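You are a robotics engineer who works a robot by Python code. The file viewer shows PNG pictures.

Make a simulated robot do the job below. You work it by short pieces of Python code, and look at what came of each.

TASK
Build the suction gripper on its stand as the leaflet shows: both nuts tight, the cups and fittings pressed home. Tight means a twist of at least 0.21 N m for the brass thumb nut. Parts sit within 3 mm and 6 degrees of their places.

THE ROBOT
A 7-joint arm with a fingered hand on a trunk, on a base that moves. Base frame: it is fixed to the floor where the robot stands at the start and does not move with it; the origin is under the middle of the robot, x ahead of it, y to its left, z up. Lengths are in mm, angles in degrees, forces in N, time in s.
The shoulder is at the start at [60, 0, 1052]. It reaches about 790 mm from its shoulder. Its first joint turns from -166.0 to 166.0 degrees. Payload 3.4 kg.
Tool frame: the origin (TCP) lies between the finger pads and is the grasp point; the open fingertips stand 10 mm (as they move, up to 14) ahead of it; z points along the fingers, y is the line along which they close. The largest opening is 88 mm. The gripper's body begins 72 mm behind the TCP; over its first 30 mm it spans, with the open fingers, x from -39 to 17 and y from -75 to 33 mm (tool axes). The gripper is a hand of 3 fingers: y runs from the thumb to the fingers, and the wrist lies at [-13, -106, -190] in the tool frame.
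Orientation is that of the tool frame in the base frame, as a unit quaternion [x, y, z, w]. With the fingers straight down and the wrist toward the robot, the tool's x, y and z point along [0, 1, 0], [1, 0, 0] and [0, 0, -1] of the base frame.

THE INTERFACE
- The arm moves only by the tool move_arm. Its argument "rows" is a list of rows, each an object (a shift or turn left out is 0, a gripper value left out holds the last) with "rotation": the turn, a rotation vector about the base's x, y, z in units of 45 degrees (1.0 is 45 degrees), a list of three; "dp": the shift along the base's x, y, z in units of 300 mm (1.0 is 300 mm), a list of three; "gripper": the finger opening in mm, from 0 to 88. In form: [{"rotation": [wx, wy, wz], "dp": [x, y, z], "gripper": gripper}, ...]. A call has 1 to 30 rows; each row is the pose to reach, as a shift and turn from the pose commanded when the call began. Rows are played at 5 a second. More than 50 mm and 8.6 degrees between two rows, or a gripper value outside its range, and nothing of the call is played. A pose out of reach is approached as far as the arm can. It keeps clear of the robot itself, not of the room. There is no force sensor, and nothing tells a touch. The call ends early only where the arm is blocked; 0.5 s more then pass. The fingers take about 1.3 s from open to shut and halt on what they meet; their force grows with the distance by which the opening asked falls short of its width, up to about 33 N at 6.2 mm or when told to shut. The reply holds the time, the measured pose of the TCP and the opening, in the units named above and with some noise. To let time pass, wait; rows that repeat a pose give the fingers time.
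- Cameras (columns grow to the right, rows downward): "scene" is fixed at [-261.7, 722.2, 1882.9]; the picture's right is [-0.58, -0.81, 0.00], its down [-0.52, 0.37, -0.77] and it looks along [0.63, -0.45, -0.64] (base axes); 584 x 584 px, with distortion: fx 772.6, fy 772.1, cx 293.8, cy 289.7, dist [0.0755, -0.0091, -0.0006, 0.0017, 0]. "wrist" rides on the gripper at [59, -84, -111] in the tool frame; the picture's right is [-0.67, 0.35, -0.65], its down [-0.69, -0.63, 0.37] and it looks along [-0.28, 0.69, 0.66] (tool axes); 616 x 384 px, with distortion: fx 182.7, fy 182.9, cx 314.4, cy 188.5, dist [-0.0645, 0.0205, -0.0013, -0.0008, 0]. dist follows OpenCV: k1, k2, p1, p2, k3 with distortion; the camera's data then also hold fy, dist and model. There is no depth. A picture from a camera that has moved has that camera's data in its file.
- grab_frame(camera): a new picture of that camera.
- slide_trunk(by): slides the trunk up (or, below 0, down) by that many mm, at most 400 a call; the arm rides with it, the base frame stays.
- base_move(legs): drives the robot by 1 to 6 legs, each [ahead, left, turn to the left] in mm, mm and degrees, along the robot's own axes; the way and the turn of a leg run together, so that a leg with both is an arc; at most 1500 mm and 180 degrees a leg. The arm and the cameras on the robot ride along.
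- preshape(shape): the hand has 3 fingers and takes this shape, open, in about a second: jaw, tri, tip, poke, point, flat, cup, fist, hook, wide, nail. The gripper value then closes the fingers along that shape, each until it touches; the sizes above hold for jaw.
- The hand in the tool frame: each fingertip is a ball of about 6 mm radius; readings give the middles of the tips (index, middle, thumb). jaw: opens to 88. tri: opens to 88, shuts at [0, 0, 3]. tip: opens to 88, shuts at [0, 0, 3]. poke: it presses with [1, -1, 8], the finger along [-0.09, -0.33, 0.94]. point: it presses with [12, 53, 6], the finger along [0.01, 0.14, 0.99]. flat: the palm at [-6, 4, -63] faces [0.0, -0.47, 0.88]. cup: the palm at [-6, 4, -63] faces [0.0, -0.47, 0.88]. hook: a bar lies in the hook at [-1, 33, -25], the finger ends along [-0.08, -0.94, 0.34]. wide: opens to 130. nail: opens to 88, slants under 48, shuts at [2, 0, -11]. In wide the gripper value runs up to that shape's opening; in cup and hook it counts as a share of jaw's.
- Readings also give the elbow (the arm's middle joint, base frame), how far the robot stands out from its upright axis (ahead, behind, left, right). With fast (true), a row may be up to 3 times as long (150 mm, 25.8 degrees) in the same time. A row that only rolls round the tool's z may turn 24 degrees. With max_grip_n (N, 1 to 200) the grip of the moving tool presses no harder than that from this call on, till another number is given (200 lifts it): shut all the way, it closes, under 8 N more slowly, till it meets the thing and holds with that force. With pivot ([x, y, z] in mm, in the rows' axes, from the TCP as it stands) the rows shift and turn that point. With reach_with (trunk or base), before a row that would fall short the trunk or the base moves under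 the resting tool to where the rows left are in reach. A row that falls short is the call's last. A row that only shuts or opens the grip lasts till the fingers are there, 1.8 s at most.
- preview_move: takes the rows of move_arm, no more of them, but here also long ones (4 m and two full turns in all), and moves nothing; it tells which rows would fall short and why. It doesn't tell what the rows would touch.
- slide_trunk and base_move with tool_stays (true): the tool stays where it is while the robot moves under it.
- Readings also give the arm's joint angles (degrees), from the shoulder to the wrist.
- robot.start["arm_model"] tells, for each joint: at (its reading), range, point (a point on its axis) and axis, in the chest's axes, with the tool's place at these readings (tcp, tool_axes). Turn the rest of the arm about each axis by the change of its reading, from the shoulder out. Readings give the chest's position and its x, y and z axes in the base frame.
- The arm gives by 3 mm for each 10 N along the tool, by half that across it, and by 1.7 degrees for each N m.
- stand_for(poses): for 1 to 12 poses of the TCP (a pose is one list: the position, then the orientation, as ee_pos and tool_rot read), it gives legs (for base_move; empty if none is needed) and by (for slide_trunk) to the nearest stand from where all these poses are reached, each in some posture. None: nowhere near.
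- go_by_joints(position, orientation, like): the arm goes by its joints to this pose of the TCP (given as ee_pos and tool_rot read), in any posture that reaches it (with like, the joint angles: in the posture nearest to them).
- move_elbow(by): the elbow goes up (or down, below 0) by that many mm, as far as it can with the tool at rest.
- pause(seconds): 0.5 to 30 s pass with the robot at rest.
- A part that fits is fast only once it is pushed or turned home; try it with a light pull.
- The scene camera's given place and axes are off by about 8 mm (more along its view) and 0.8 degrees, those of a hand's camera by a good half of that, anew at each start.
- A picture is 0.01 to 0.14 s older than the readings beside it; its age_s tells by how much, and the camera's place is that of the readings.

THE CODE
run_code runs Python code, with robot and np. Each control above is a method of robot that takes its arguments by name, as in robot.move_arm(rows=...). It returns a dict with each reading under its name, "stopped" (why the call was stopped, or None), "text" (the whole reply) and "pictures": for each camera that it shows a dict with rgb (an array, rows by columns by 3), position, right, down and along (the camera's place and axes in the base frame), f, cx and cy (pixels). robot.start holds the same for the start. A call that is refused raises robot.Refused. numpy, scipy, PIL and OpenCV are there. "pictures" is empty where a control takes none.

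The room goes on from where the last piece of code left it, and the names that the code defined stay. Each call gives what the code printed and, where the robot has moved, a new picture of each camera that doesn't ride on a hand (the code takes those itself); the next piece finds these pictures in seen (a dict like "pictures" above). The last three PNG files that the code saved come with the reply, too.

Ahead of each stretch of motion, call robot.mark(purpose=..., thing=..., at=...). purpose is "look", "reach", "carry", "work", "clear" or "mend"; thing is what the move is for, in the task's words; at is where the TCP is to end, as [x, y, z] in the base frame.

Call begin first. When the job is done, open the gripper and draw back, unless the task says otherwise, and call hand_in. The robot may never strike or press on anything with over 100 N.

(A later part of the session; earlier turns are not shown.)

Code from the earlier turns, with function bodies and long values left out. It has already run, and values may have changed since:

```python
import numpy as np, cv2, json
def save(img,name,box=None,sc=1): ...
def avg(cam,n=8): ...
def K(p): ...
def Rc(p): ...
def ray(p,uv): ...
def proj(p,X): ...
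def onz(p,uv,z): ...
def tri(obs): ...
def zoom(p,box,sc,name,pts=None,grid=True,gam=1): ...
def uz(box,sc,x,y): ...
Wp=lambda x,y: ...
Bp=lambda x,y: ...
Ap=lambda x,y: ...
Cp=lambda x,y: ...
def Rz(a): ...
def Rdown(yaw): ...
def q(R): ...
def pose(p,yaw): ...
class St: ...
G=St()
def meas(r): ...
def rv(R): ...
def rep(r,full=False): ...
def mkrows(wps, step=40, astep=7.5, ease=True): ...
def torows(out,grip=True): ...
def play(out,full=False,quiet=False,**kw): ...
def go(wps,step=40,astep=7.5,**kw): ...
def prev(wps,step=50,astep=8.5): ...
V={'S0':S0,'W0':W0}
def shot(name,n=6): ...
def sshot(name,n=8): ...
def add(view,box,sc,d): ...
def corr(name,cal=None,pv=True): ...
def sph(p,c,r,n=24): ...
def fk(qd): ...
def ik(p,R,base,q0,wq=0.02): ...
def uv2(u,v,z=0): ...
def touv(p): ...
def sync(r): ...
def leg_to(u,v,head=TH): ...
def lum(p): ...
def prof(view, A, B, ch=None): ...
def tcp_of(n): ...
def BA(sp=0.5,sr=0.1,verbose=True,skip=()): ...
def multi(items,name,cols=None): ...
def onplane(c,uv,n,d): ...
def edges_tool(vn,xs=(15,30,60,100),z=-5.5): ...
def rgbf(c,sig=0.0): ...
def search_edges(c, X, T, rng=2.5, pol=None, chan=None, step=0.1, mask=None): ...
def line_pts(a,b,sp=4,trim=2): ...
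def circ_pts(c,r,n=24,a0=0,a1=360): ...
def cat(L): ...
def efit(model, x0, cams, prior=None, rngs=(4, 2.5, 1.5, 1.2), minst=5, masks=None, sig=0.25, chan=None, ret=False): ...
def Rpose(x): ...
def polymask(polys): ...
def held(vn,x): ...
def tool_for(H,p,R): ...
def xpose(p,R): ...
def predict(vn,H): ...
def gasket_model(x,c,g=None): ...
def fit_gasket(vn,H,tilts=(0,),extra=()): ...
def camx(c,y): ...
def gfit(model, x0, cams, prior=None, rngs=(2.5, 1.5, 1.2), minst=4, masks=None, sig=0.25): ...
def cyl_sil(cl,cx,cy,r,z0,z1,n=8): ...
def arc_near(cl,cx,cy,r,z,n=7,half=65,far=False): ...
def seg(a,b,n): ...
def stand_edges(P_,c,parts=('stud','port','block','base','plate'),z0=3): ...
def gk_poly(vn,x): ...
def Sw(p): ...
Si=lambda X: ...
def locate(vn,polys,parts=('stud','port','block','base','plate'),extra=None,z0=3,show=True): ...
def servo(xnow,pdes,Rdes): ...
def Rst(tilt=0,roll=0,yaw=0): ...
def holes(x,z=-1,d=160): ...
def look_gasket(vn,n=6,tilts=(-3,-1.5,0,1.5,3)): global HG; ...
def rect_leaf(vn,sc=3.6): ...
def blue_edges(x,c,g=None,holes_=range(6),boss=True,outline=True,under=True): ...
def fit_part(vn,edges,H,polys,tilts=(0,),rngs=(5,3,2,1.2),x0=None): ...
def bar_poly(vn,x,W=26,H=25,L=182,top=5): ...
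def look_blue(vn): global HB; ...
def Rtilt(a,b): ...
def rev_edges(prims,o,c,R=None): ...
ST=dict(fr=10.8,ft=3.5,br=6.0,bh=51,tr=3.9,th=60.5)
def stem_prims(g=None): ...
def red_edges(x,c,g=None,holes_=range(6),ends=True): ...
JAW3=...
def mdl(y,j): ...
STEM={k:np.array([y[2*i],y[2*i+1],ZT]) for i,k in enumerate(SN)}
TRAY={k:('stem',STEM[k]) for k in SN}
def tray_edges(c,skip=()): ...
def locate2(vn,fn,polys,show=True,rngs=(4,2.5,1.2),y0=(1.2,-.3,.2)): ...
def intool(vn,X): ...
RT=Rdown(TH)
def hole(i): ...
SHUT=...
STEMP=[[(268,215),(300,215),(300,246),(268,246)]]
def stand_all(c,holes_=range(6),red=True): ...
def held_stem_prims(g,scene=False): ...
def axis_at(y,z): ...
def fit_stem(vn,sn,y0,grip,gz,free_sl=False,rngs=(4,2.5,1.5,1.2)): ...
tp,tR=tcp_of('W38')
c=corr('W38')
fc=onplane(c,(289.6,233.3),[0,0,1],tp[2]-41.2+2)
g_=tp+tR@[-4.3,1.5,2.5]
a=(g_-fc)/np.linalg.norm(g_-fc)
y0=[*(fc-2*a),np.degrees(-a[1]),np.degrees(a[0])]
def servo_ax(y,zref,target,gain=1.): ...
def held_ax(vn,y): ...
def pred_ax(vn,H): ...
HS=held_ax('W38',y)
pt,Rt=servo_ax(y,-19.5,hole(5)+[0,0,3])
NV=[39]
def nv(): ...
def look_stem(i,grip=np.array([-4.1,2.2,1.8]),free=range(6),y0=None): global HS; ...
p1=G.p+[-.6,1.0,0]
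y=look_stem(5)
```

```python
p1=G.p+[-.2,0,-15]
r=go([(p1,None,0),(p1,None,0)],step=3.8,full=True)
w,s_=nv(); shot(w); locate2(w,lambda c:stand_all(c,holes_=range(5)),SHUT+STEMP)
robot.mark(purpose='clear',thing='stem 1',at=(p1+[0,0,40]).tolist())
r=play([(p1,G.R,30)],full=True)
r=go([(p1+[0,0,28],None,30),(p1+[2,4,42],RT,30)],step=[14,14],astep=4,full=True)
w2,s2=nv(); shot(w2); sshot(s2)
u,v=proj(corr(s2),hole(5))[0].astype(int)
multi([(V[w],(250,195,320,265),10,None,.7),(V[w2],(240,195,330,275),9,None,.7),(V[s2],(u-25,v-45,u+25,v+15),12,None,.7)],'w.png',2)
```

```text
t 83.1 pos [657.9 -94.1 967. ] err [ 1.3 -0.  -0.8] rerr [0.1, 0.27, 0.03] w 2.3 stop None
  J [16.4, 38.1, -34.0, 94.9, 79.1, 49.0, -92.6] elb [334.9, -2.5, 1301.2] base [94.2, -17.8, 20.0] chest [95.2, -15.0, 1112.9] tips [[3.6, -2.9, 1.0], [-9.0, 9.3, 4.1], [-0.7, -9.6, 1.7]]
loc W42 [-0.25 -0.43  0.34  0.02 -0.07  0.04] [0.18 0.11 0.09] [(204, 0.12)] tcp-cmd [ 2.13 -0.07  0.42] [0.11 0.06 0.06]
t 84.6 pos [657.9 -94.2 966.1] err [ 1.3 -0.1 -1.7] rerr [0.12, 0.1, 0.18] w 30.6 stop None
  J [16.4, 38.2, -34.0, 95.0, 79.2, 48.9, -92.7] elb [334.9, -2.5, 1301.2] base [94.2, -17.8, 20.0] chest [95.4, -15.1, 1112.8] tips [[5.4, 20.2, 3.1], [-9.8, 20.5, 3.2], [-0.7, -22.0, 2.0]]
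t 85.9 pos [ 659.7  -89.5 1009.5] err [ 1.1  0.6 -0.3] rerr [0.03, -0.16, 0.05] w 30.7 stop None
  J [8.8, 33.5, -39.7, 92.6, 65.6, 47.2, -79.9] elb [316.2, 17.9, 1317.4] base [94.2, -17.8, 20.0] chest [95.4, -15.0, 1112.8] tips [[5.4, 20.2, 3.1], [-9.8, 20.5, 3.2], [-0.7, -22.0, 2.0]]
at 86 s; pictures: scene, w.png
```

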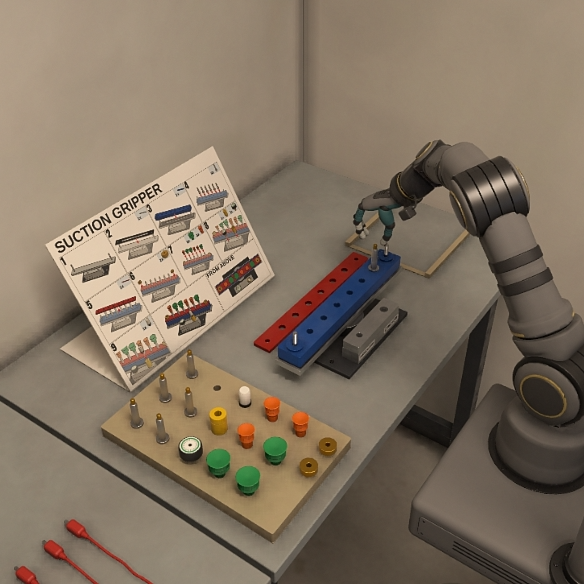

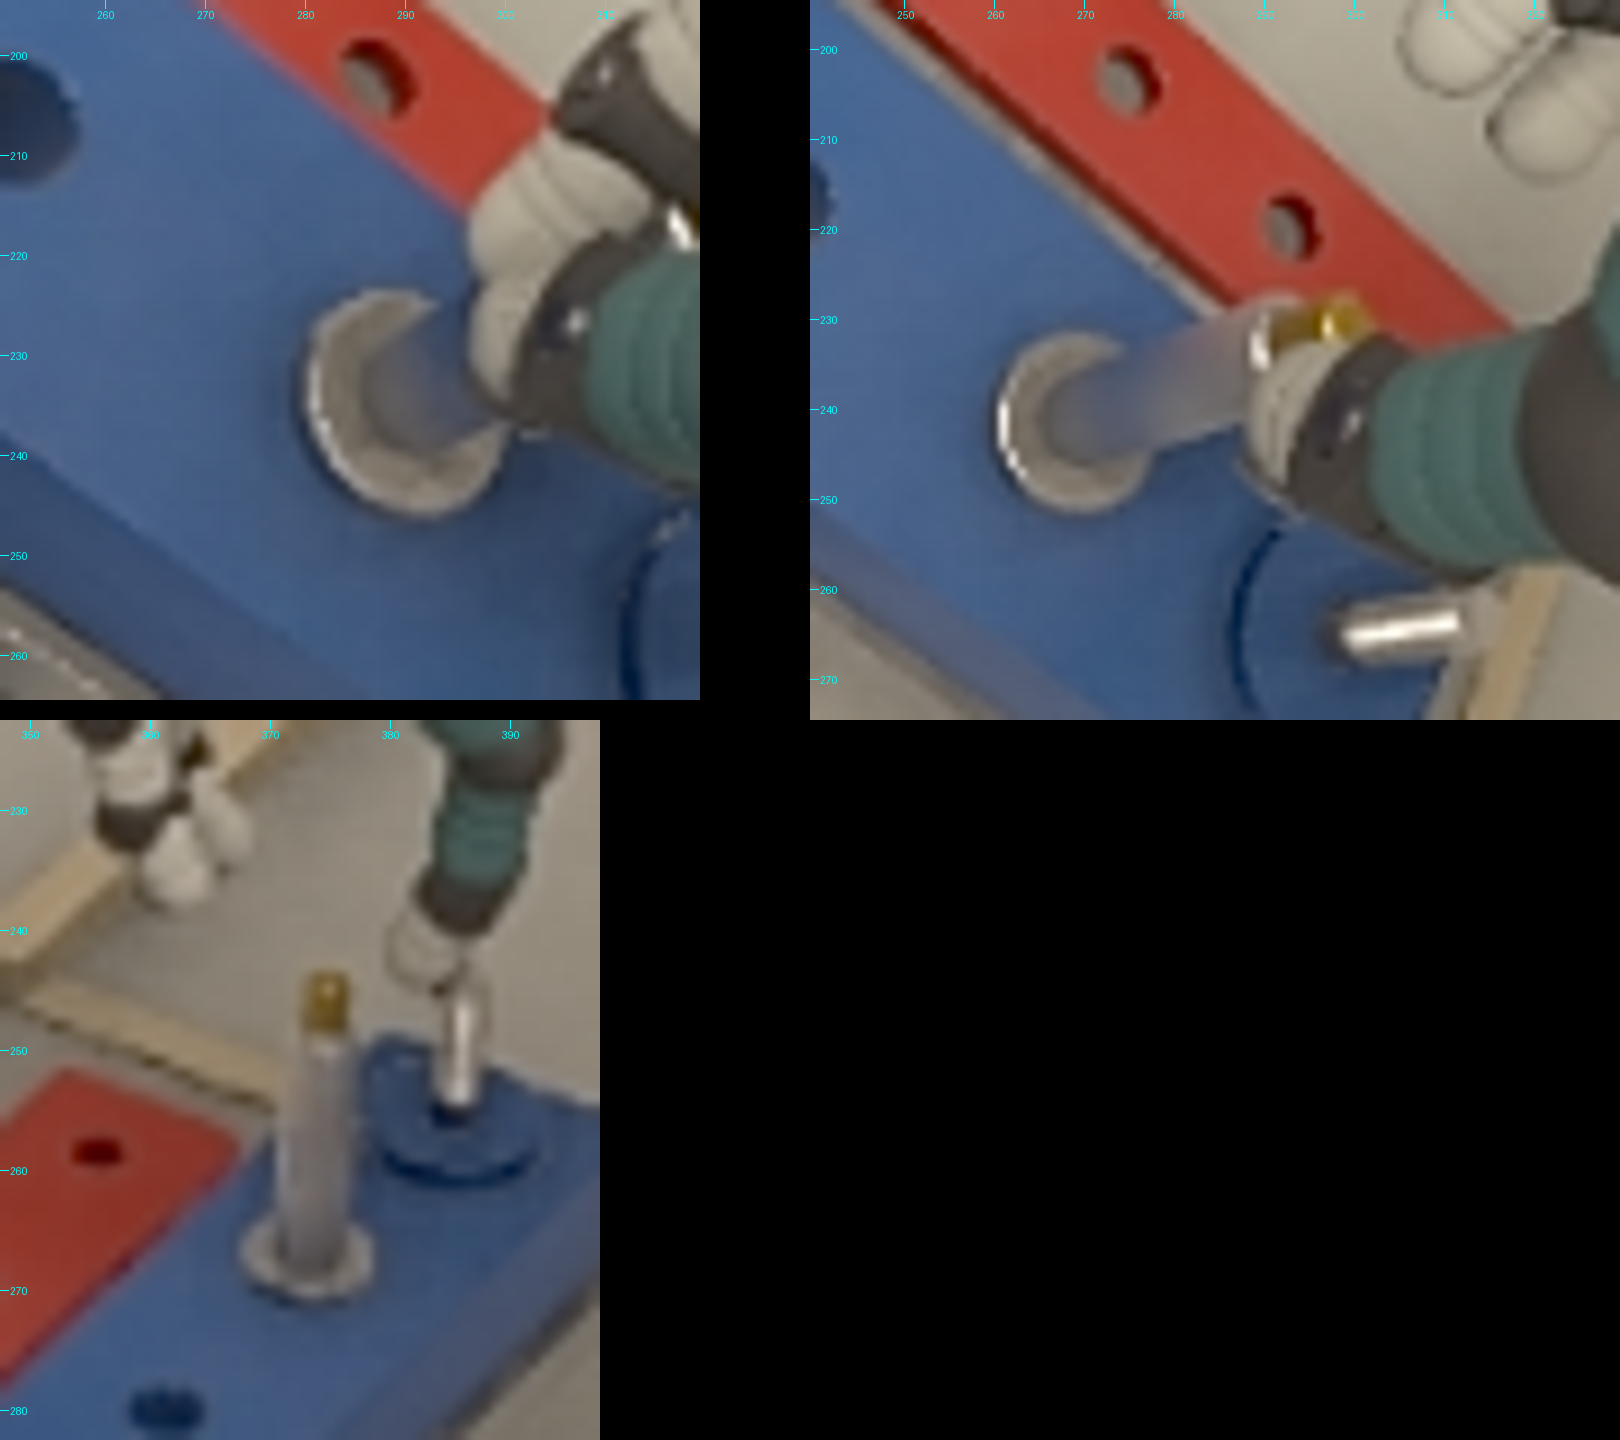

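```python
PLACED=[5]
def seat_check(w,s_,i,polys):
    locate2(w,lambda c:stand_all(c,holes_=[j for j in range(6) if j not in PLACED]),polys+[[(255,225),(300,225),(300,255),(255,255)]])
    cams=[corr(w),corr(s_)]; y0=np.array([*hole(i),0,0])
    y,sd,info=gfit(lambda y,j:(cams[j],)+rev_edges(stem_prims(),y[:3],cams[j],Rtilt(y[3],y[4])),y0,cams,prior=lambda y:(y-y0)/[1,1,3,1,1],masks=[polymask(polys),None],rngs=(2.5,1.2))
    with np.printoptions(precision=2): print('seat',i,y-y0,sd,info)
seat_check(w2,s2,5,JAW3)
del TRAY['s6']
OFFT=np.array([2.4,1.9,-1.5])
def reach_stem(k,via):
    pg=STEM[k]+[0,0,42]-RT@[-1.7,-.3,0]; pc=pg-OFFT
    robot.mark(purpose='reach',thing='stem',at=pg.tolist())
    r=go([(v_,RT,28) for v_ in via]+[(pc+[-4,-8,62],RT,28),(pc+[0,0,36],RT,26),(pc+[0,0,8],RT,26),(pc,RT,26),(pc,RT,26)],step=[42]*(len(via)+1)+[18,14,8,5],full=True)
    w,s_=nv(); shot(w); locate2(w,tray_edges,JAW3); e=intool(w,STEM[k]+[0,0,38.5]); print('stem in tool',e)
    c=corr(w); zoom(c,(200,150,360,290),6,'w.png',proj(c,tray_edges(c)[0][gfit.ok[0]]),gam=.8)
    return e
e=reach_stem('s5',[uv2(650,-170,1012)])
```

```text
loc W43 [ 0.28 -1.27  1.1   0.11 -0.06 -0.08] [0.25 0.15 0.09] [(198, 0.1)] tcp-cmd [1.72 0.31 0.21] [ 0.05 -0.28  0.  ]
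seat 5 [ 2.08 -0.43  0.54 -0.67 -1.8 ] [0.21 0.13 0.36 0.24 0.3 ] [(27, 0.17), (40, 0.36)]
t 89.8 pos [662.3 322.3 916.3] err [1.6 1.9 0.7] rerr [-0.07, -0.09, 0.05] w 26.9 stop None
  J [-39.3, 58.2, -42.7, 75.5, 52.9, 25.4, -17.8] elb [288.1, 196.6, 1227.9] base [94.2, -17.8, 20.0] chest [93.7, -13.6, 1112.8] tips [[5.0, 19.2, 2.6], [-9.0, 18.7, 3.3], [-0.5, -18.6, 2.5]]
loc W44 [ 1.25 -0.32  0.48 -0.07  0.03  0.06] [0.11 0.07 0.08] [(202, 0.15)] tcp-cmd [ 2.81  1.96 -1.29] [-0.07 -0.14  0.01]
stem in tool [-1.6 -0.7  3.7]
at 90 s; pictures: scene, w.png
```

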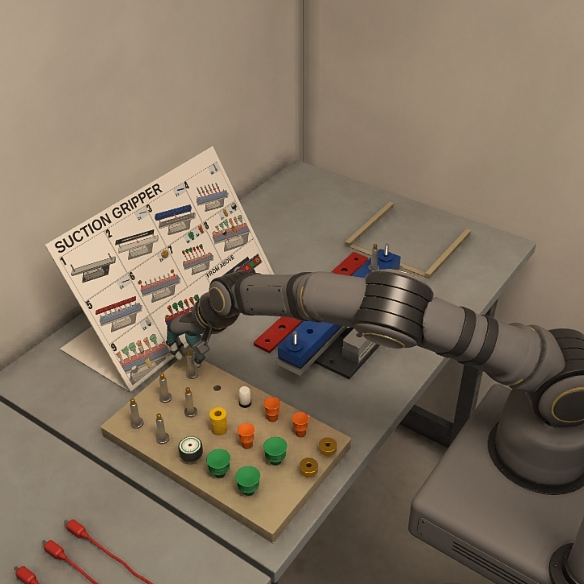

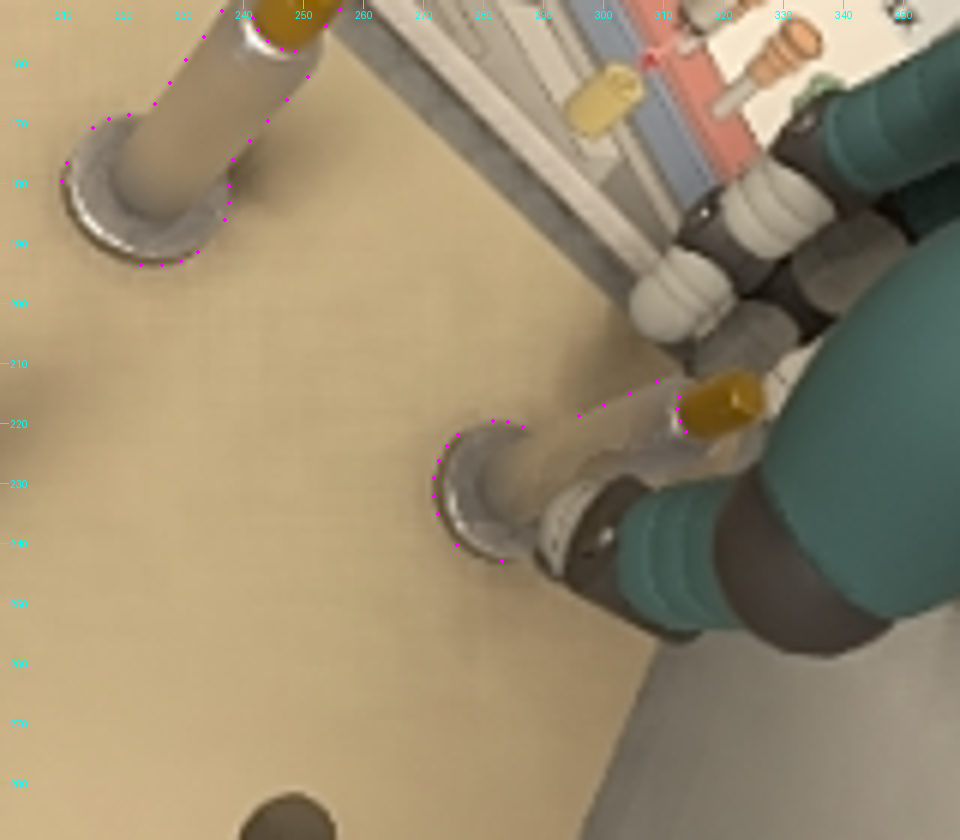

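```python
def held_stem_prims(g,scene=False):
    if scene: return [('cyl',g['br'],-g['sl']+3,-8,3),('cyl',g['br'],14,24,4),('cyl',g['fr'],1,3,1),('far',g['tr']-.5,g['th']-.3,60,4)]
    return [('side',g['fr'],g['ft']-.8,75,135,7),('near',g['br'],g['ft'],80,8),('cyl',g['br'],12,20,3),('near',g['br']-.5,-g['sl']+.4,75,9),('cyl',g['br'],-g['sl']+2,-g['sl']+7,3)]
c=corr('W43'); y0=np.array([*hole(5),0,0])
yy,sd,info=gfit(lambda y,j:(c,)+rev_edges(held_stem_prims(ST)[:3],y[:3],c,Rtilt(y[3],y[4])),y0,[c],prior=lambda y:(y-y0)/[2,2,.1,.3,.3],masks=[polymask(JAW3)],rngs=(2.5,1.2)); print('seat',yy-y0,info)
p=G.p.copy()
r=play([(p,RT,0)],full=True,max_grip_n=6)
r=play([(p,RT,0)]*2,full=True)
w,s_=nv(); shot(w); zoom(V[w],(250,170,350,270),8,'w.png',gam=.8)
```

```text
seat [ 0.7 -0.1  0.  -0.  -0.1] [(27, 0.08)]
t 91.4 pos [662.2 322.4 916.4] err [1.5 2.  0.8] rerr [-0.07, -0.09, 0.05] w 4.0 stop None
  J [-39.3, 58.2, -42.7, 75.5, 52.9, 25.4, -17.8] elb [288.1, 196.6, 1227.9] base [94.2, -17.8, 20.0] chest [93.6, -13.6, 1112.9] tips [[5.0, 6.7, 2.7], [-8.4, 5.9, 3.8], [0.0, -10.5, 2.0]]
t 92.0 pos [662.  322.5 916.5] err [1.3 2.1 0.9] rerr [-0.07, -0.09, 0.05] w 3.7 stop None
  J [-39.3, 58.2, -42.7, 75.5, 52.9, 25.5, -17.8] elb [288.1, 196.6, 1227.9] base [94.2, -17.8, 20.0] chest [93.6, -13.6, 1112.9] tips [[4.9, 5.9, 1.9], [-9.4, 5.9, 3.0], [0.5, -11.2, 3.1]]
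at 92 s; pictures: scene, w.png
```

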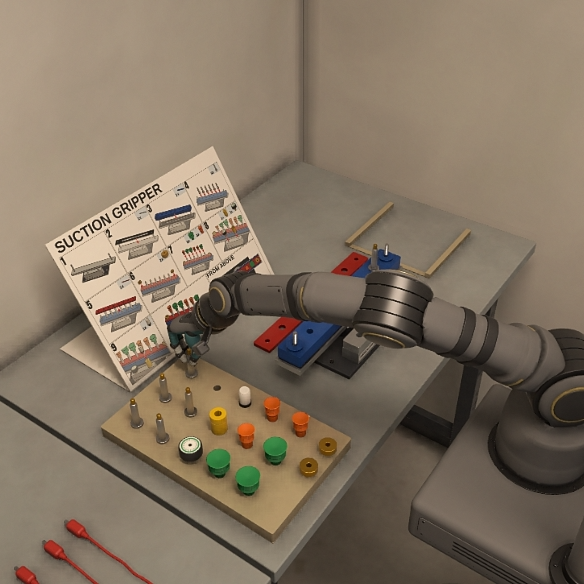

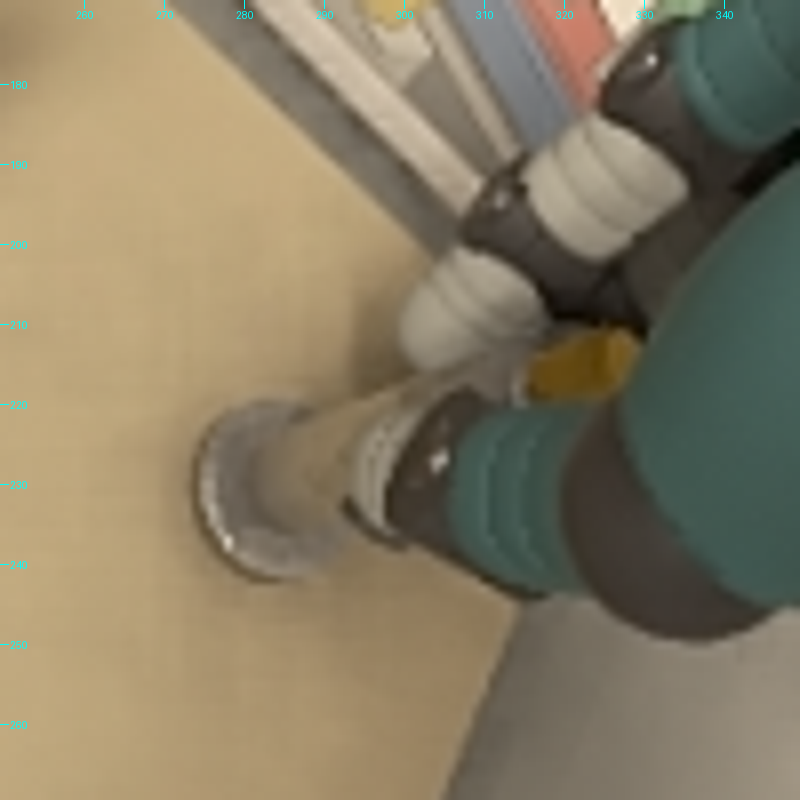

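```python
OFFS=np.array([1.4,0,-.5])
def carry_stem(i,e):
    global HS
    HS=(np.array([e[0]-.3,e[1]-.3,e[2]+38.5]),RT.T@np.array([0,0,1.]))
    robot.mark(purpose='carry',thing='stem',at=(hole(i)+[0,0,42]).tolist())
    p=G.p.copy(); tgt=hole(i)+[0,0,19.5+5]; pt=tgt-RT@HS[0]-OFFS; u,v,_=touv(p); vh=touv(pt)[1]
    r=go([(p+[0,0,24],RT,0),(p+[0,0,72],RT,0),(uv2(u-15,v-40,1012),RT,0),(uv2(622,vh+45,1012),RT,0),(pt+[3,6,8],RT,0),(pt,RT,0),(pt,RT,0)],step=[8,20,28,42,24,8,5],full=True)
    t=np.array(r['fingertips']); grip=np.array([(t[0,0]+t[1,0])/2,(t[0,1]+t[1,1])/4+t[2,1]/2+1.5,e[2]])
    return grip
grip=carry_stem(4,e)
y=look_stem(4,grip,free=range(4))
```

```text
t 96.4 pos [648.5 -52.1 996.2] err [2.2 0.9 0.5] rerr [0.19, -0.13, 0.05] w 4.5 stop None
  J [2.5, 30.6, -39.9, 100.0, 67.6, 41.5, -81.0] elb [307.7, 33.6, 1321.9] base [94.2, -17.8, 20.0] chest [94.5, -15.1, 1112.3] tips [[4.9, 5.9, 1.9], [-9.5, 5.2, 3.7], [-0.7, -11.1, 1.3]]
loc W46 [-0.56 -1.24  0.56  0.14 -0.05 -0.03] [0.17 0.15 0.07] [(201, 0.11)] tcp-cmd [ 2.44  0.21 -0.72] [ 0.1  -0.3  -0.02]
stem [647.89 -54.   954.05   1.23   3.14  19.5 ] [0.22 0.09 0.34 0.31 0.37 0.05] [(39, 0.11), (19, 0.19)] grip [-2.35  0.45  2.35]
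bottom-hole [-0.61  1.54  6.05]
at 96 s; pictures: scene, w.png
```

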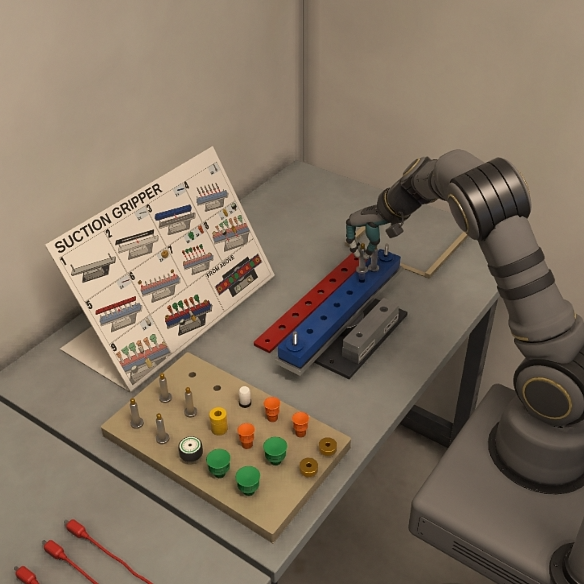

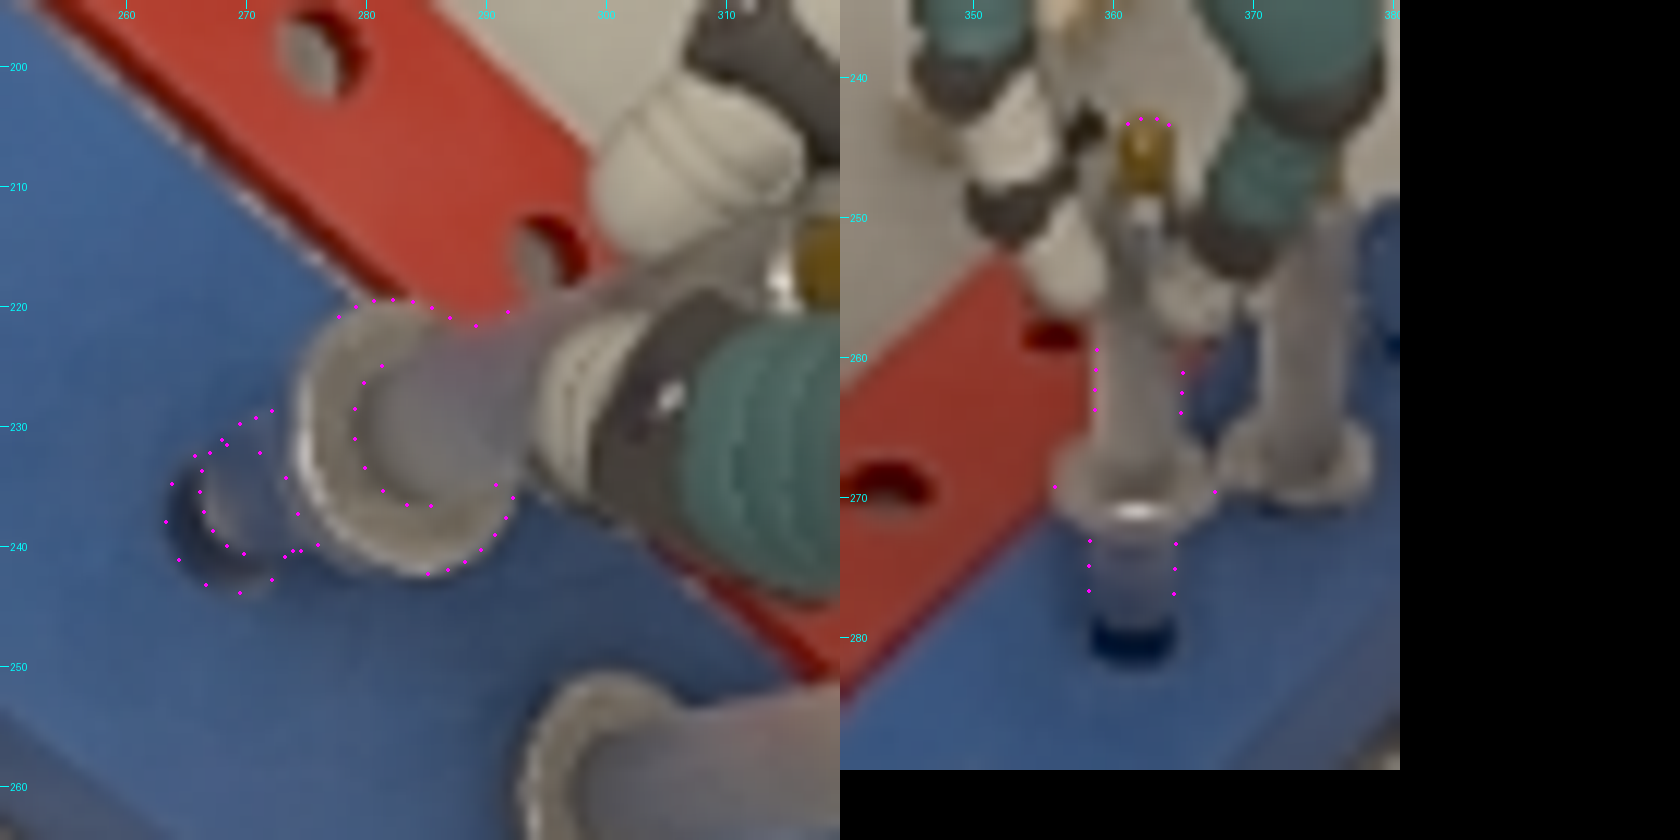

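```python
def start_stem(i,y):
    pt,Rt=servo_ax(y,-19.5,hole(i)+[0,0,2.5])
    r=go([(pt,Rt,0),(pt,Rt,0),(pt+[0,0,-8],Rt,0),(pt+[0,0,-8],Rt,0)],step=2.7,astep=2,full=True)
    w,s_=nv(); shot(w); sshot(s_); locate2(w,lambda c:stand_all(c,holes_=[j for j in range(6) if j<i]),SHUT+STEMP)
    c=corr(w); y0=pred_ax(w,HS); cams=[c,corr(s_)]
    P_=[held_stem_prims(ST)[:3],held_stem_prims(ST,True)[1:]]
    yy,sd,info=gfit(lambda y,j:(cams[j],)+rev_edges(P_[j],y[:3],cams[j],Rtilt(y[3],y[4])),y0,cams,prior=lambda y:(y-y0)/[2,2,3,3,3],masks=[polymask(SHUT),None],rngs=(4,2.5,1.2),minst=3)
    with np.printoptions(precision=2): print('pred',y0[:3]-hole(i),y0[3:],'fit',yy[:3]-hole(i),yy[3:],info)
    u,v=proj(cams[1],hole(i))[0].astype(int)
    multi([(V[w],(250,195,320,265),9,proj(c,rev_edges(P_[0],y0[:3],c,Rtilt(y0[3],y0[4]))[0]),.7),(V[s_],(u-20,v-45,u+20,v+10),11,None,.7)],'w.png',2)
    return y0,yy
y0,yy=start_stem(4,y)
```

```text
t 98.0 pos [644.4 -52.  982.9] err [ 0.8  1.2 -1.2] rerr [0.04, 0.05, 0.05] w 4.0 stop None
  J [3.7, 29.3, -37.3, 104.4, 73.5, 36.6, -89.3] elb [301.4, 26.9, 1323.3] base [94.2, -17.8, 20.0] chest [94.5, -15.0, 1112.3] tips [[4.9, 5.9, 1.9], [-9.5, 5.2, 3.7], [0.4, -10.7, 3.2]]
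loc W47 [ 0.51 -0.55  0.06 -0.05  0.09  0.02] [0.16 0.13 0.07] [(203, 0.09)] tcp-cmd [ 2.17 -0.24 -1.21] [ 0.    0.12 -0.05]
pred [-0.61 -0.51 13.38] [-0.09  0.42] fit [ 0.   -0.37 12.99] [-0.23 -0.96] [(24, 0.08), (14, 0.08)]
at 98 s; pictures: scene, w.png
```

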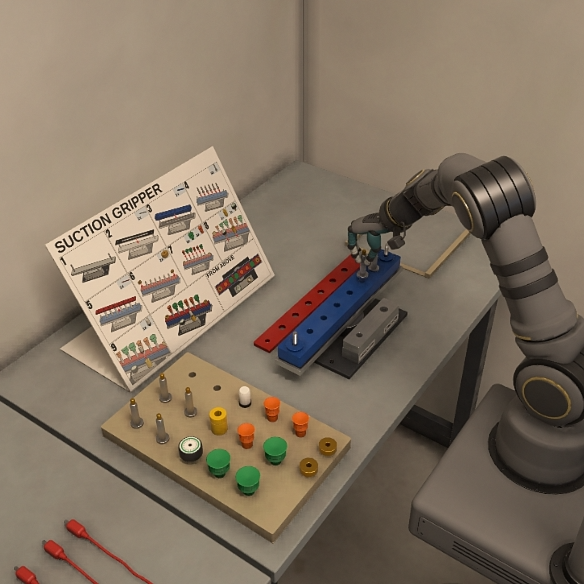

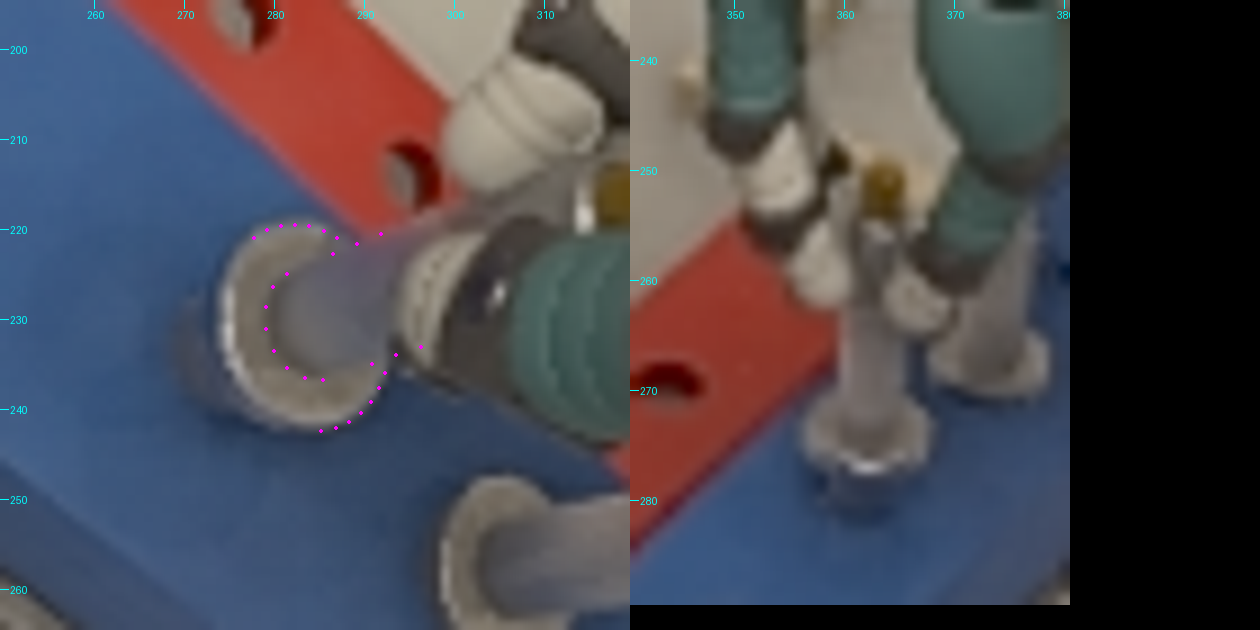

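```python
def finish_stem(i,yy,k):
    d=yy[:3]-hole(i); p1=G.p+[0,0,-d[2]-.3]
    r=go([(p1,None,0),(p1,None,0)],step=4.5)
    robot.mark(purpose='clear',thing='stem',at=(p1+[0,0,40]).tolist())
    r=play([(p1,G.R,28)],quiet=True)
    PLACED.append(i); del TRAY[k]
    return [(p1+[0,0,14],None,28),(p1+[0,0,36],None,28)]
def reach_stem(k,pre):
    pg=STEM[k]+[0,0,42]-RT@[-1.7,-.3,0]; pc=pg-OFFT
    o1=mkrows(pre,step=[14,22]); play(o1,quiet=True) if False else None
    u,v,z=touv(pre[-1][0]); ut,vt,_=touv(pc)
    robot.mark(purpose='reach',thing='stem',at=pg.tolist())
    r=go(pre+[(uv2(u+18,v+30,1016),RT,28),(uv2(ut-6,vt-45,995),RT,28),(pc+[-2,-5,58],RT,28),(pc+[0,0,36],RT,26),(pc+[0,0,8],RT,26),(pc,RT,26),(pc,RT,26)],step=[14,22,38,45,45,22,14,8,5],full=True)
    w,s_=nv(); shot(w); locate2(w,tray_edges,JAW3); e=intool(w,STEM[k]+[0,0,38.5]); print('stem in tool',e)
    return e
def grip_stem():
    p=G.p.copy(); play([(p,RT,0)],max_grip_n=6,quiet=True); r=play([(p,RT,0)],full=True); return r
pre=finish_stem(4,yy,'s5')
e=reach_stem('s4',pre)
ok=np.hypot(e[0]+1.7,e[1]+.3)<1.3
if ok:
    grip_stem(); grip=carry_stem(3,e); y=look_stem(3,grip,free=range(3))
```

```text
t 98.9 pos [645.6 -52.3 970.2] err [ 2.   0.9 -0.6] rerr [0.01, 0.21, 0.14] w 4.0 stop None
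t 104.5 pos [583.7 365.4 916. ] err [ 1.7 -0.8  0.4] rerr [-0.32, -0.06, 0.05] w 26.0 stop None
  J [-55.8, 53.8, -47.1, 87.7, 49.3, 21.6, -7.6] elb [229.2, 215.4, 1249.0] base [94.2, -17.8, 20.0] chest [94.2, -13.9, 1112.6] tips [[5.2, 18.6, 3.5], [-9.0, 19.1, 2.7], [0.1, -20.4, 3.4]]
loc W48 [ 1.13  0.06 -0.13 -0.08 -0.03 -0.  ] [0.09 0.06 0.09] [(265, 0.1)] tcp-cmd [ 2.63  1.47 -0.49] [-0.24  0.01  0.05]
stem in tool [-1.2 -0.4  4.5]
t 106.4 pos [583.7 365.4 916.1] err [ 1.7 -0.8  0.5] rerr [-0.32, -0.06, 0.05] w 4.9 stop None
  J [-55.8, 53.8, -47.1, 87.7, 49.2, 21.6, -7.6] elb [229.2, 215.4, 1249.0] base [94.2, -17.8, 20.0] chest [94.3, -13.9, 1112.6] tips [[4.4, 8.7, 2.8], [-9.0, 7.8, 3.3], [-0.1, -8.7, 1.8]]
t 110.9 pos [631.8 -10.5 996. ] err [ 1.   0.7 -0.5] rerr [-0.16, -0.03, 0.05] w 5.4 stop None
  J [-5.1, 25.4, -40.5, 106.5, 65.1, 35.8, -77.1] elb [282.9, 43.2, 1336.3] base [94.2, -17.8, 20.0] chest [94.4, -15.4, 1113.1] tips [[5.2, 7.5, 2.9], [-9.0, 7.8, 3.3], [0.3, -9.3, 2.3]]
loc W49 [ 1.44 -0.72  0.23  0.03 -0.15 -0.11] [0.16 0.14 0.07] [(203, 0.11)] tcp-cmd [ 2.15 -0.   -0.73] [-0.01 -0.16 -0.02]
stem [634.55 -12.69 954.28  -0.67   1.74  19.51] [0.24 0.09 0.38 0.33 0.37 0.05] [(38, 0.11), (18, 0.34)] grip [-1.93  2.19  2.85]
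bottom-hole [ 1.82 -0.12  6.28]
at 111 s; pictures: scene, w.png
```

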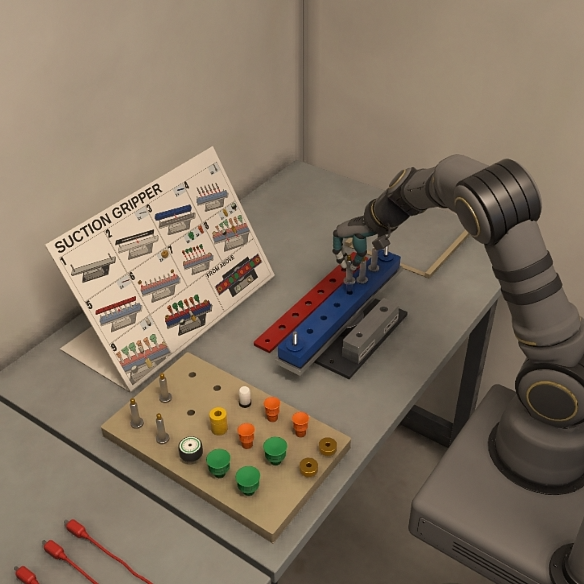

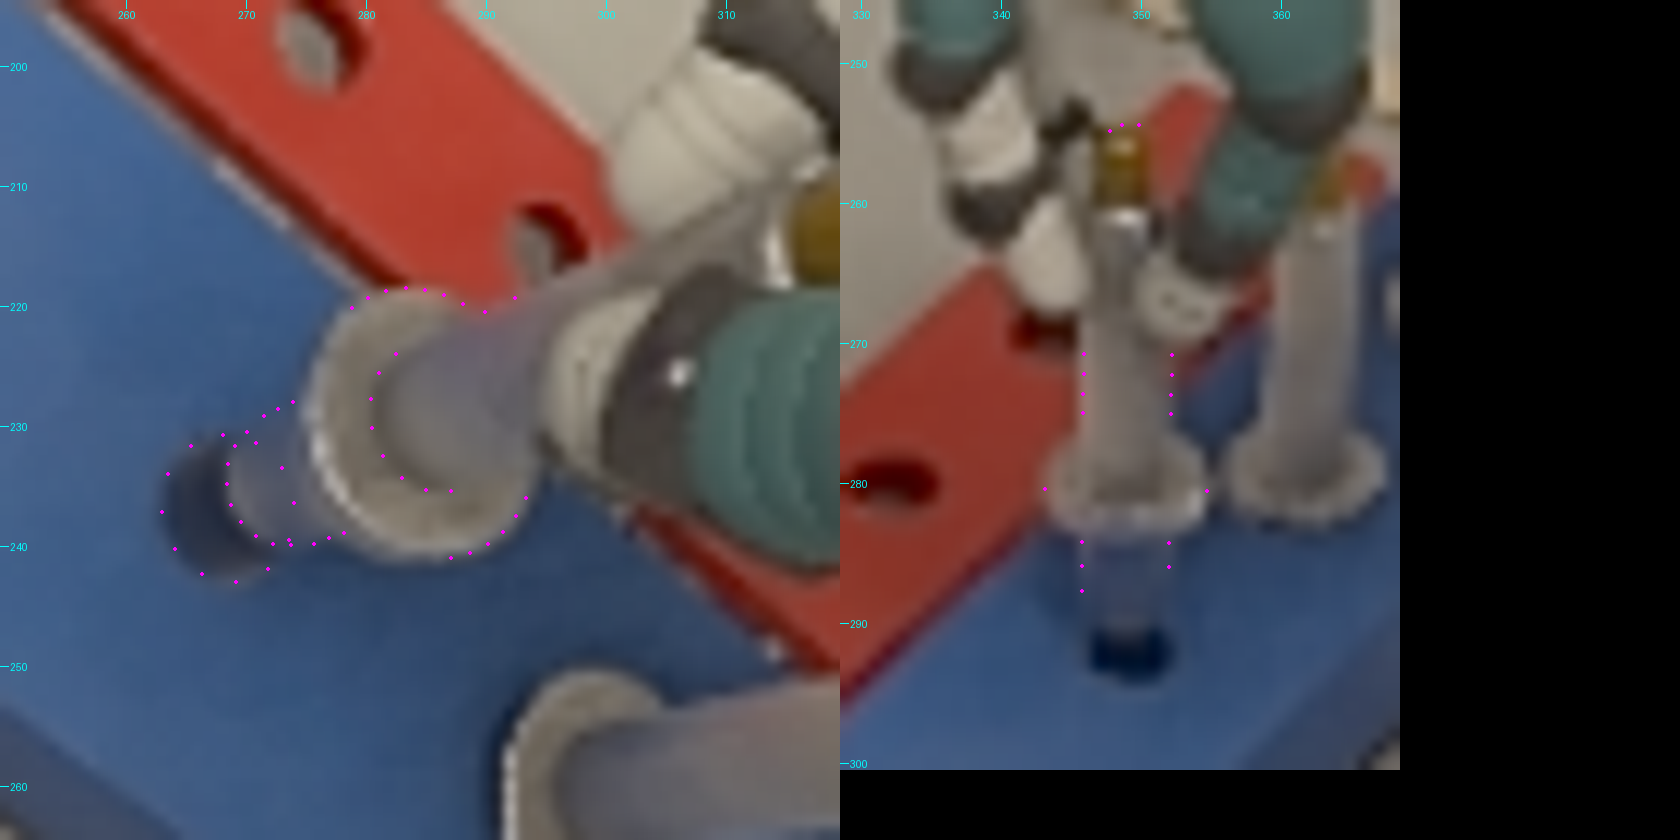

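```python
OFFS=np.array([2.1,0,-.7])
def entered(y0,yy,i): 
    d=yy[:3]-hole(i); return d[2]<15.5 and np.hypot(*d[:2])<1.5 and np.hypot(*yy[3:5])<3.5
y0,yy=start_stem(3,y)
if entered(y0,yy,3):
    pre=finish_stem(3,yy,'s4'); e=reach_stem('s3',pre)
    if np.hypot(e[0]+1.7,e[1]+.3)<1.3:
        grip_stem(); grip=carry_stem(2,e); y=look_stem(2,grip,free=range(2))
```

```text
t 112.5 pos [629.  -11.3 985. ] err [1.8 0.5 0.4] rerr [-0.23, 0.17, 0.05] w 5.4 stop None
  J [-2.8, 24.8, -37.9, 109.5, 71.0, 33.6, -84.1] elb [281.3, 38.4, 1338.2] base [94.2, -17.8, 20.0] chest [94.4, -15.4, 1113.1] tips [[5.2, 7.5, 2.9], [-9.0, 7.8, 3.3], [0.3, -9.3, 2.3]]
loc W50 [ 1.39 -1.57 -0.49 -0.02 -0.06 -0.03] [0.15 0.13 0.07] [(207, 0.1)] tcp-cmd [ 2.07  0.24 -0.23] [-0.16  0.13 -0.03]
pred [-0.31  0.13 14.42] [-0.15  0.29] fit [ 0.72 -0.18 13.61] [-2.28 -3.  ] [(23, 0.12), (13, 0.11)]
at 113 s; pictures: scene, w.png
```

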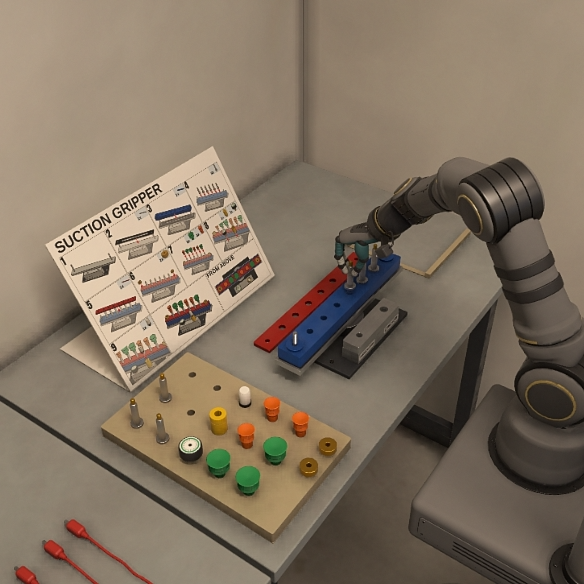

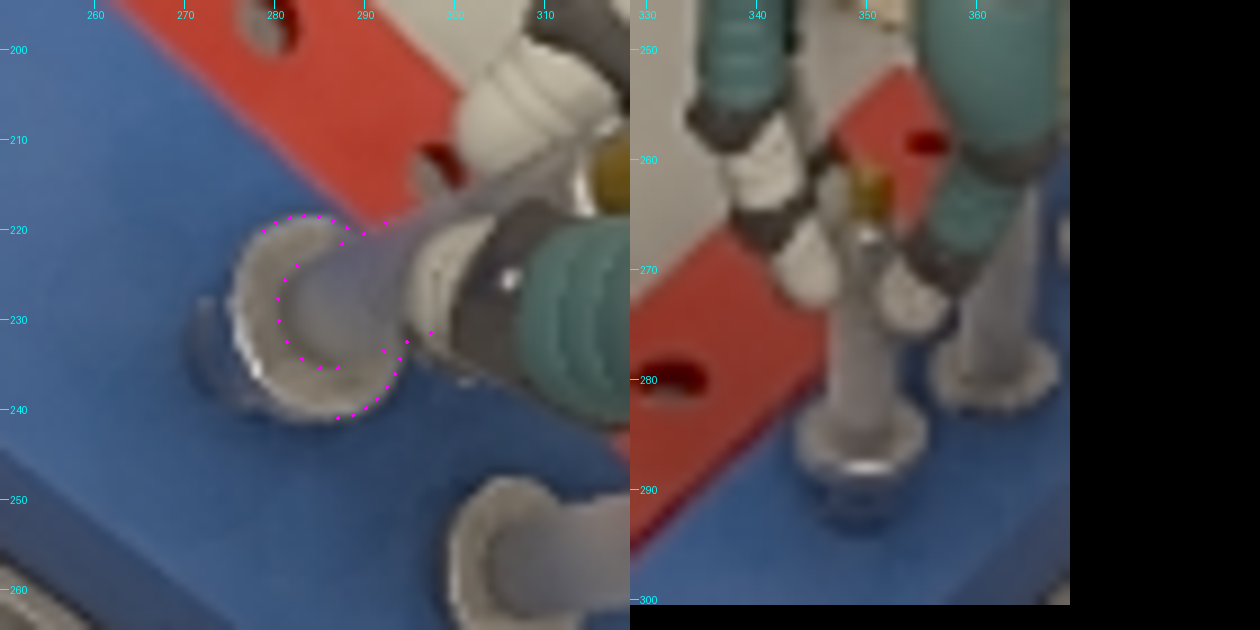

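```python
def entered(y0,yy,i): 
    d=yy[:3]-hole(i); return d[2]<15.8 and np.hypot(*d[:2])<1.8 and abs(yy[2]-y0[2])<1.8
def next_stem(i,y0,yy,k,k2):
    pre=finish_stem(i,(y0+yy)/2,k); e=reach_stem(k2,pre)
    if np.hypot(e[0]+1.7,e[1]+.3)>1.3: return None
    grip_stem(); grip=carry_stem(i-1,e); return look_stem(i-1,grip,free=range(i-1))
y=next_stem(3,y0,yy,'s4','s3')
```

```text
t 113.7 pos [628.1 -11.2 971.4] err [0.9 0.6 1.1] rerr [-0.23, 0.17, 0.05] w 5.4 stop None
t 119.3 pos [638.4 386.7 915. ] err [ 1.8  0.3 -0.6] rerr [-0.12, 0.23, 0.05] w 25.0 stop None
  J [-46.1, 64.3, -47.2, 66.8, 46.8, 30.2, -1.5] elb [271.7, 216.6, 1202.9] base [94.2, -17.8, 20.0] chest [94.6, -14.4, 1112.3] tips [[4.8, 19.0, 2.8], [-9.7, 19.3, 4.1], [0.0, -20.6, 2.9]]
loc W51 [ 0.79  0.91 -0.37  0.01 -0.12 -0.08] [0.12 0.07 0.08] [(132, 0.12)] tcp-cmd [ 3.11  1.67 -1.81] [-0.25  0.01 -0.06]
stem in tool [-1.2 -0.9  3.2]
t 121.0 pos [638.3 386.6 915.1] err [ 1.7  0.2 -0.5] rerr [-0.12, 0.23, 0.05] w 3.7 stop None
  J [-46.1, 64.3, -47.2, 66.8, 46.8, 30.2, -1.5] elb [271.7, 216.6, 1202.9] base [94.2, -17.8, 20.0] chest [94.6, -14.4, 1112.3] tips [[4.7, 8.0, 3.4], [-8.5, 6.2, 3.4], [-0.9, -10.4, 2.5]]
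t 125.5 pos [615.6  33.  995.1] err [ 0.3  1.6 -0.3] rerr [-0.12, 0.23, 0.05] w 4.2 stop None
  J [-12.4, 20.7, -40.3, 111.9, 61.8, 29.7, -71.3] elb [263.2, 52.1, 1346.8] base [94.2, -17.8, 20.0] chest [94.1, -13.7, 1112.9] tips [[5.1, 8.5, 4.5], [-9.5, 7.8, 3.0], [-0.3, -9.4, 1.9]]
loc W52 [ 0.52 -1.11  0.09  0.08 -0.09 -0.07] [0.19 0.18 0.09] [(179, 0.1)] tcp-cmd [1.68 0.96 0.89] [-0.07  0.02 -0.08]
stem [617.62  30.32 955.85  -2.14   3.22  19.5 ] [0.25 0.1  0.38 0.31 0.4  0.05] [(37, 0.22), (20, 0.26)] grip [-1.47  2.44  1.81]
bottom-hole [-0.31  0.08  7.9 ]
at 125 s; pictures: scene, w.png
```

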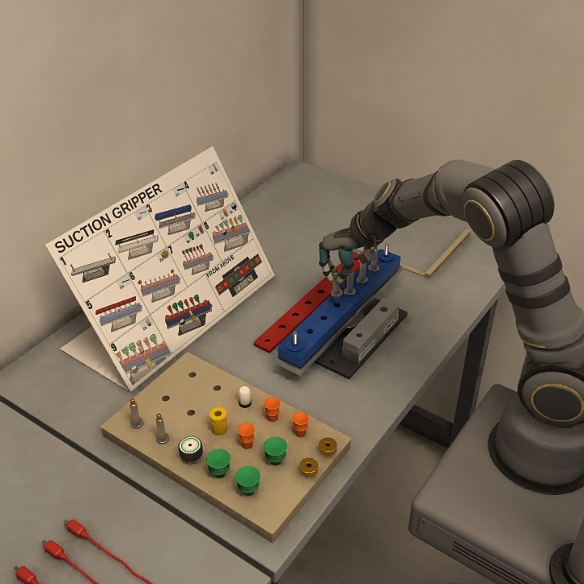

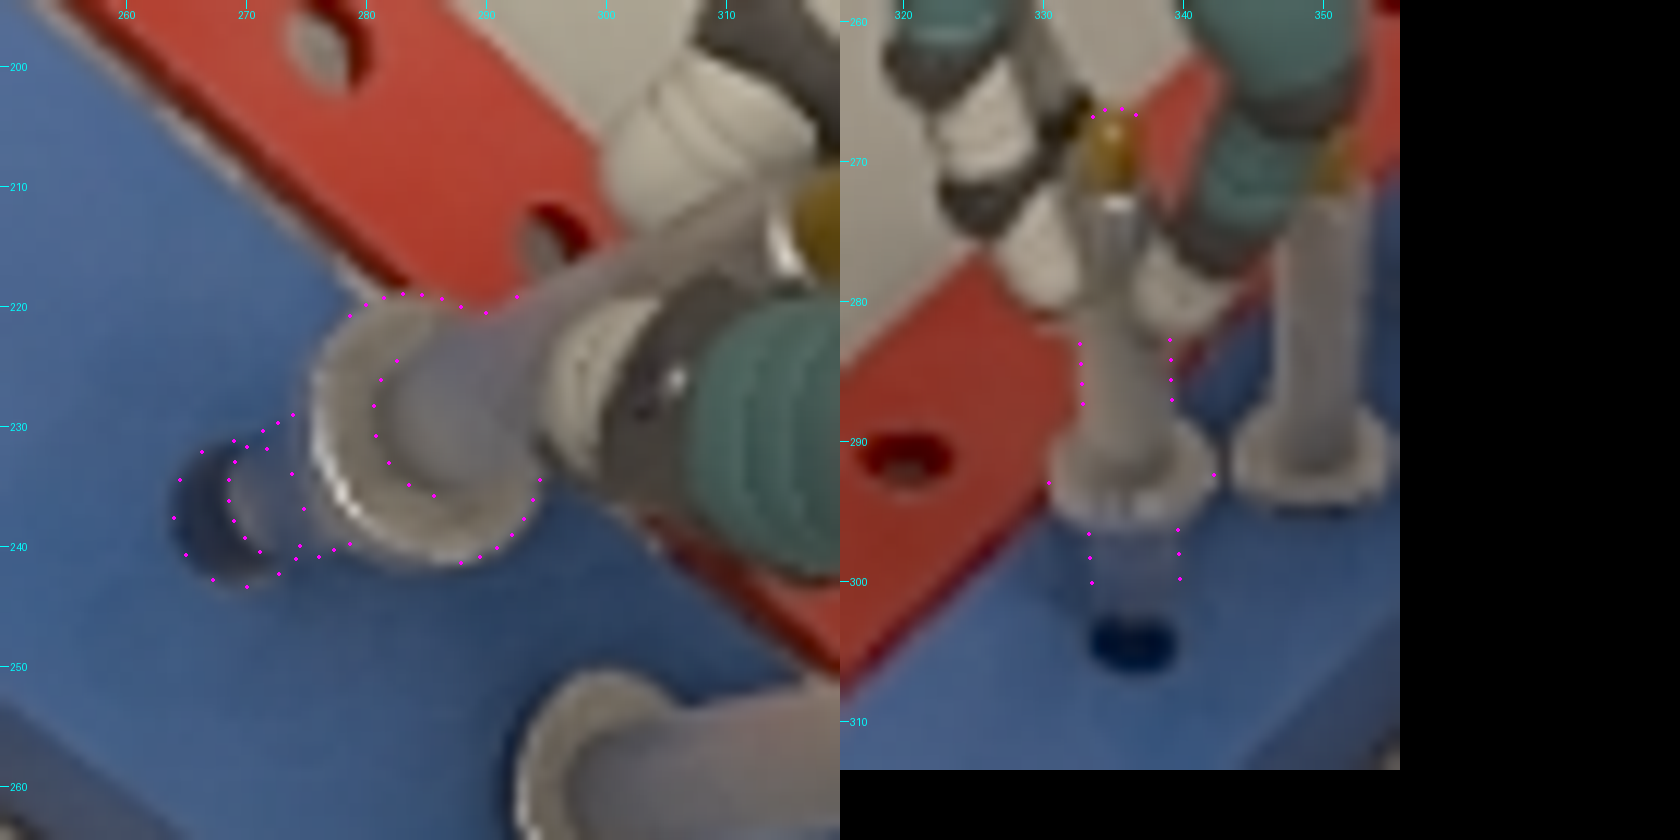

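```python
y0,yy=start_stem(2,y)
if entered(y0,yy,2): y=next_stem(2,y0,yy,'s3','s2')
```

```text
t 127.6 pos [613.2  30.5 982.6] err [0.9 1.4 0.8] rerr [0.02, 0.31, -0.01] w 3.8 stop None
  J [-6.6, 20.1, -35.0, 116.1, 75.8, 27.4, -86.7] elb [265.0, 43.3, 1347.9] base [94.2, -17.8, 20.0] chest [94.1, -13.7, 1112.9] tips [[5.4, 8.6, 3.9], [-9.5, 7.8, 3.0], [-0.3, -9.4, 1.9]]
loc W53 [ 0.87 -1.23  0.28  0.02  0.04 -0.06] [0.17 0.16 0.09] [(183, 0.14)] tcp-cmd [ 1.77  0.42 -0.14] [ 0.07  0.29 -0.05]
pred [-0.04 -0.4  12.83] [0.14 0.27] fit [-0.32 -0.62 13.01] [-1.66 -0.21] [(23, 0.08), (12, 0.2)]
t 128.6 pos [612.8  29.4 968.2] err [ 0.5  0.3 -0.4] rerr [0.02, 0.31, -0.01] w 3.8 stop None
t 134.2 pos [559.5 434.1 914.7] err [ 1.8  1.9 -0.9] rerr [-0.09, 0.07, -0.27] w 26.1 stop None
  J [-61.7, 61.3, -51.1, 76.8, 42.4, 28.0, 9.8] elb [212.1, 236.8, 1220.8] base [94.2, -17.8, 20.0] chest [94.4, -13.4, 1112.2] tips [[4.9, 19.2, 4.1], [-9.7, 19.0, 3.1], [0.1, -20.0, 2.2]]
loc W54 [ 0.33  1.19 -0.33 -0.04 -0.09 -0.02] [0.11 0.09 0.13] [(159, 0.1)] tcp-cmd [ 2.59  1.37 -0.53] [-0.13 -0.22 -0.05]
stem in tool [-1.1 -0.3  4.5]
t 137.1 pos [559.5 434.1 914.8] err [ 1.8  1.9 -0.8] rerr [-0.09, 0.07, -0.11] w 6.7 stop None
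  J [-61.7, 61.2, -51.1, 76.8, 42.4, 28.0, 9.8] elb [212.1, 236.8, 1220.8] base [94.2, -17.8, 20.0] chest [94.4, -13.4, 1112.2] tips [[5.2, 6.6, 2.6], [-9.8, 5.6, 3.4], [0.4, -11.1, 2.0]]
t 141.9 pos [600.3  74.7 997.6] err [0.8 1.3 1. ] rerr [-0.09, 0.07, -0.11] w 6.5 stop None
  J [-20.8, 17.2, -41.2, 116.2, 58.1, 24.1, -64.1] elb [244.7, 53.8, 1354.3] base [94.2, -17.8, 20.0] chest [94.7, -15.1, 1113.7] tips [[5.2, 6.6, 2.6], [-9.0, 5.1, 3.5], [1.3, -11.8, 2.0]]
loc W55 [ 2.68 -0.76 -0.21  0.08 -0.01 -0.09] [0.22 0.21 0.13] [(157, 0.11)] tcp-cmd [ 1.76  0.56 -0.1 ] [ 0.05 -0.1  -0.11]
stem [601.46  72.11 953.88  -1.57   0.39  19.51] [0.24 0.1  0.4  0.33 0.41 0.05] [(38, 0.13), (18, 0.2)] grip [-0.88  0.13  3.98]
bottom-hole [-0.22 -0.27  5.92]
at 142 s; pictures: scene, w.png
```

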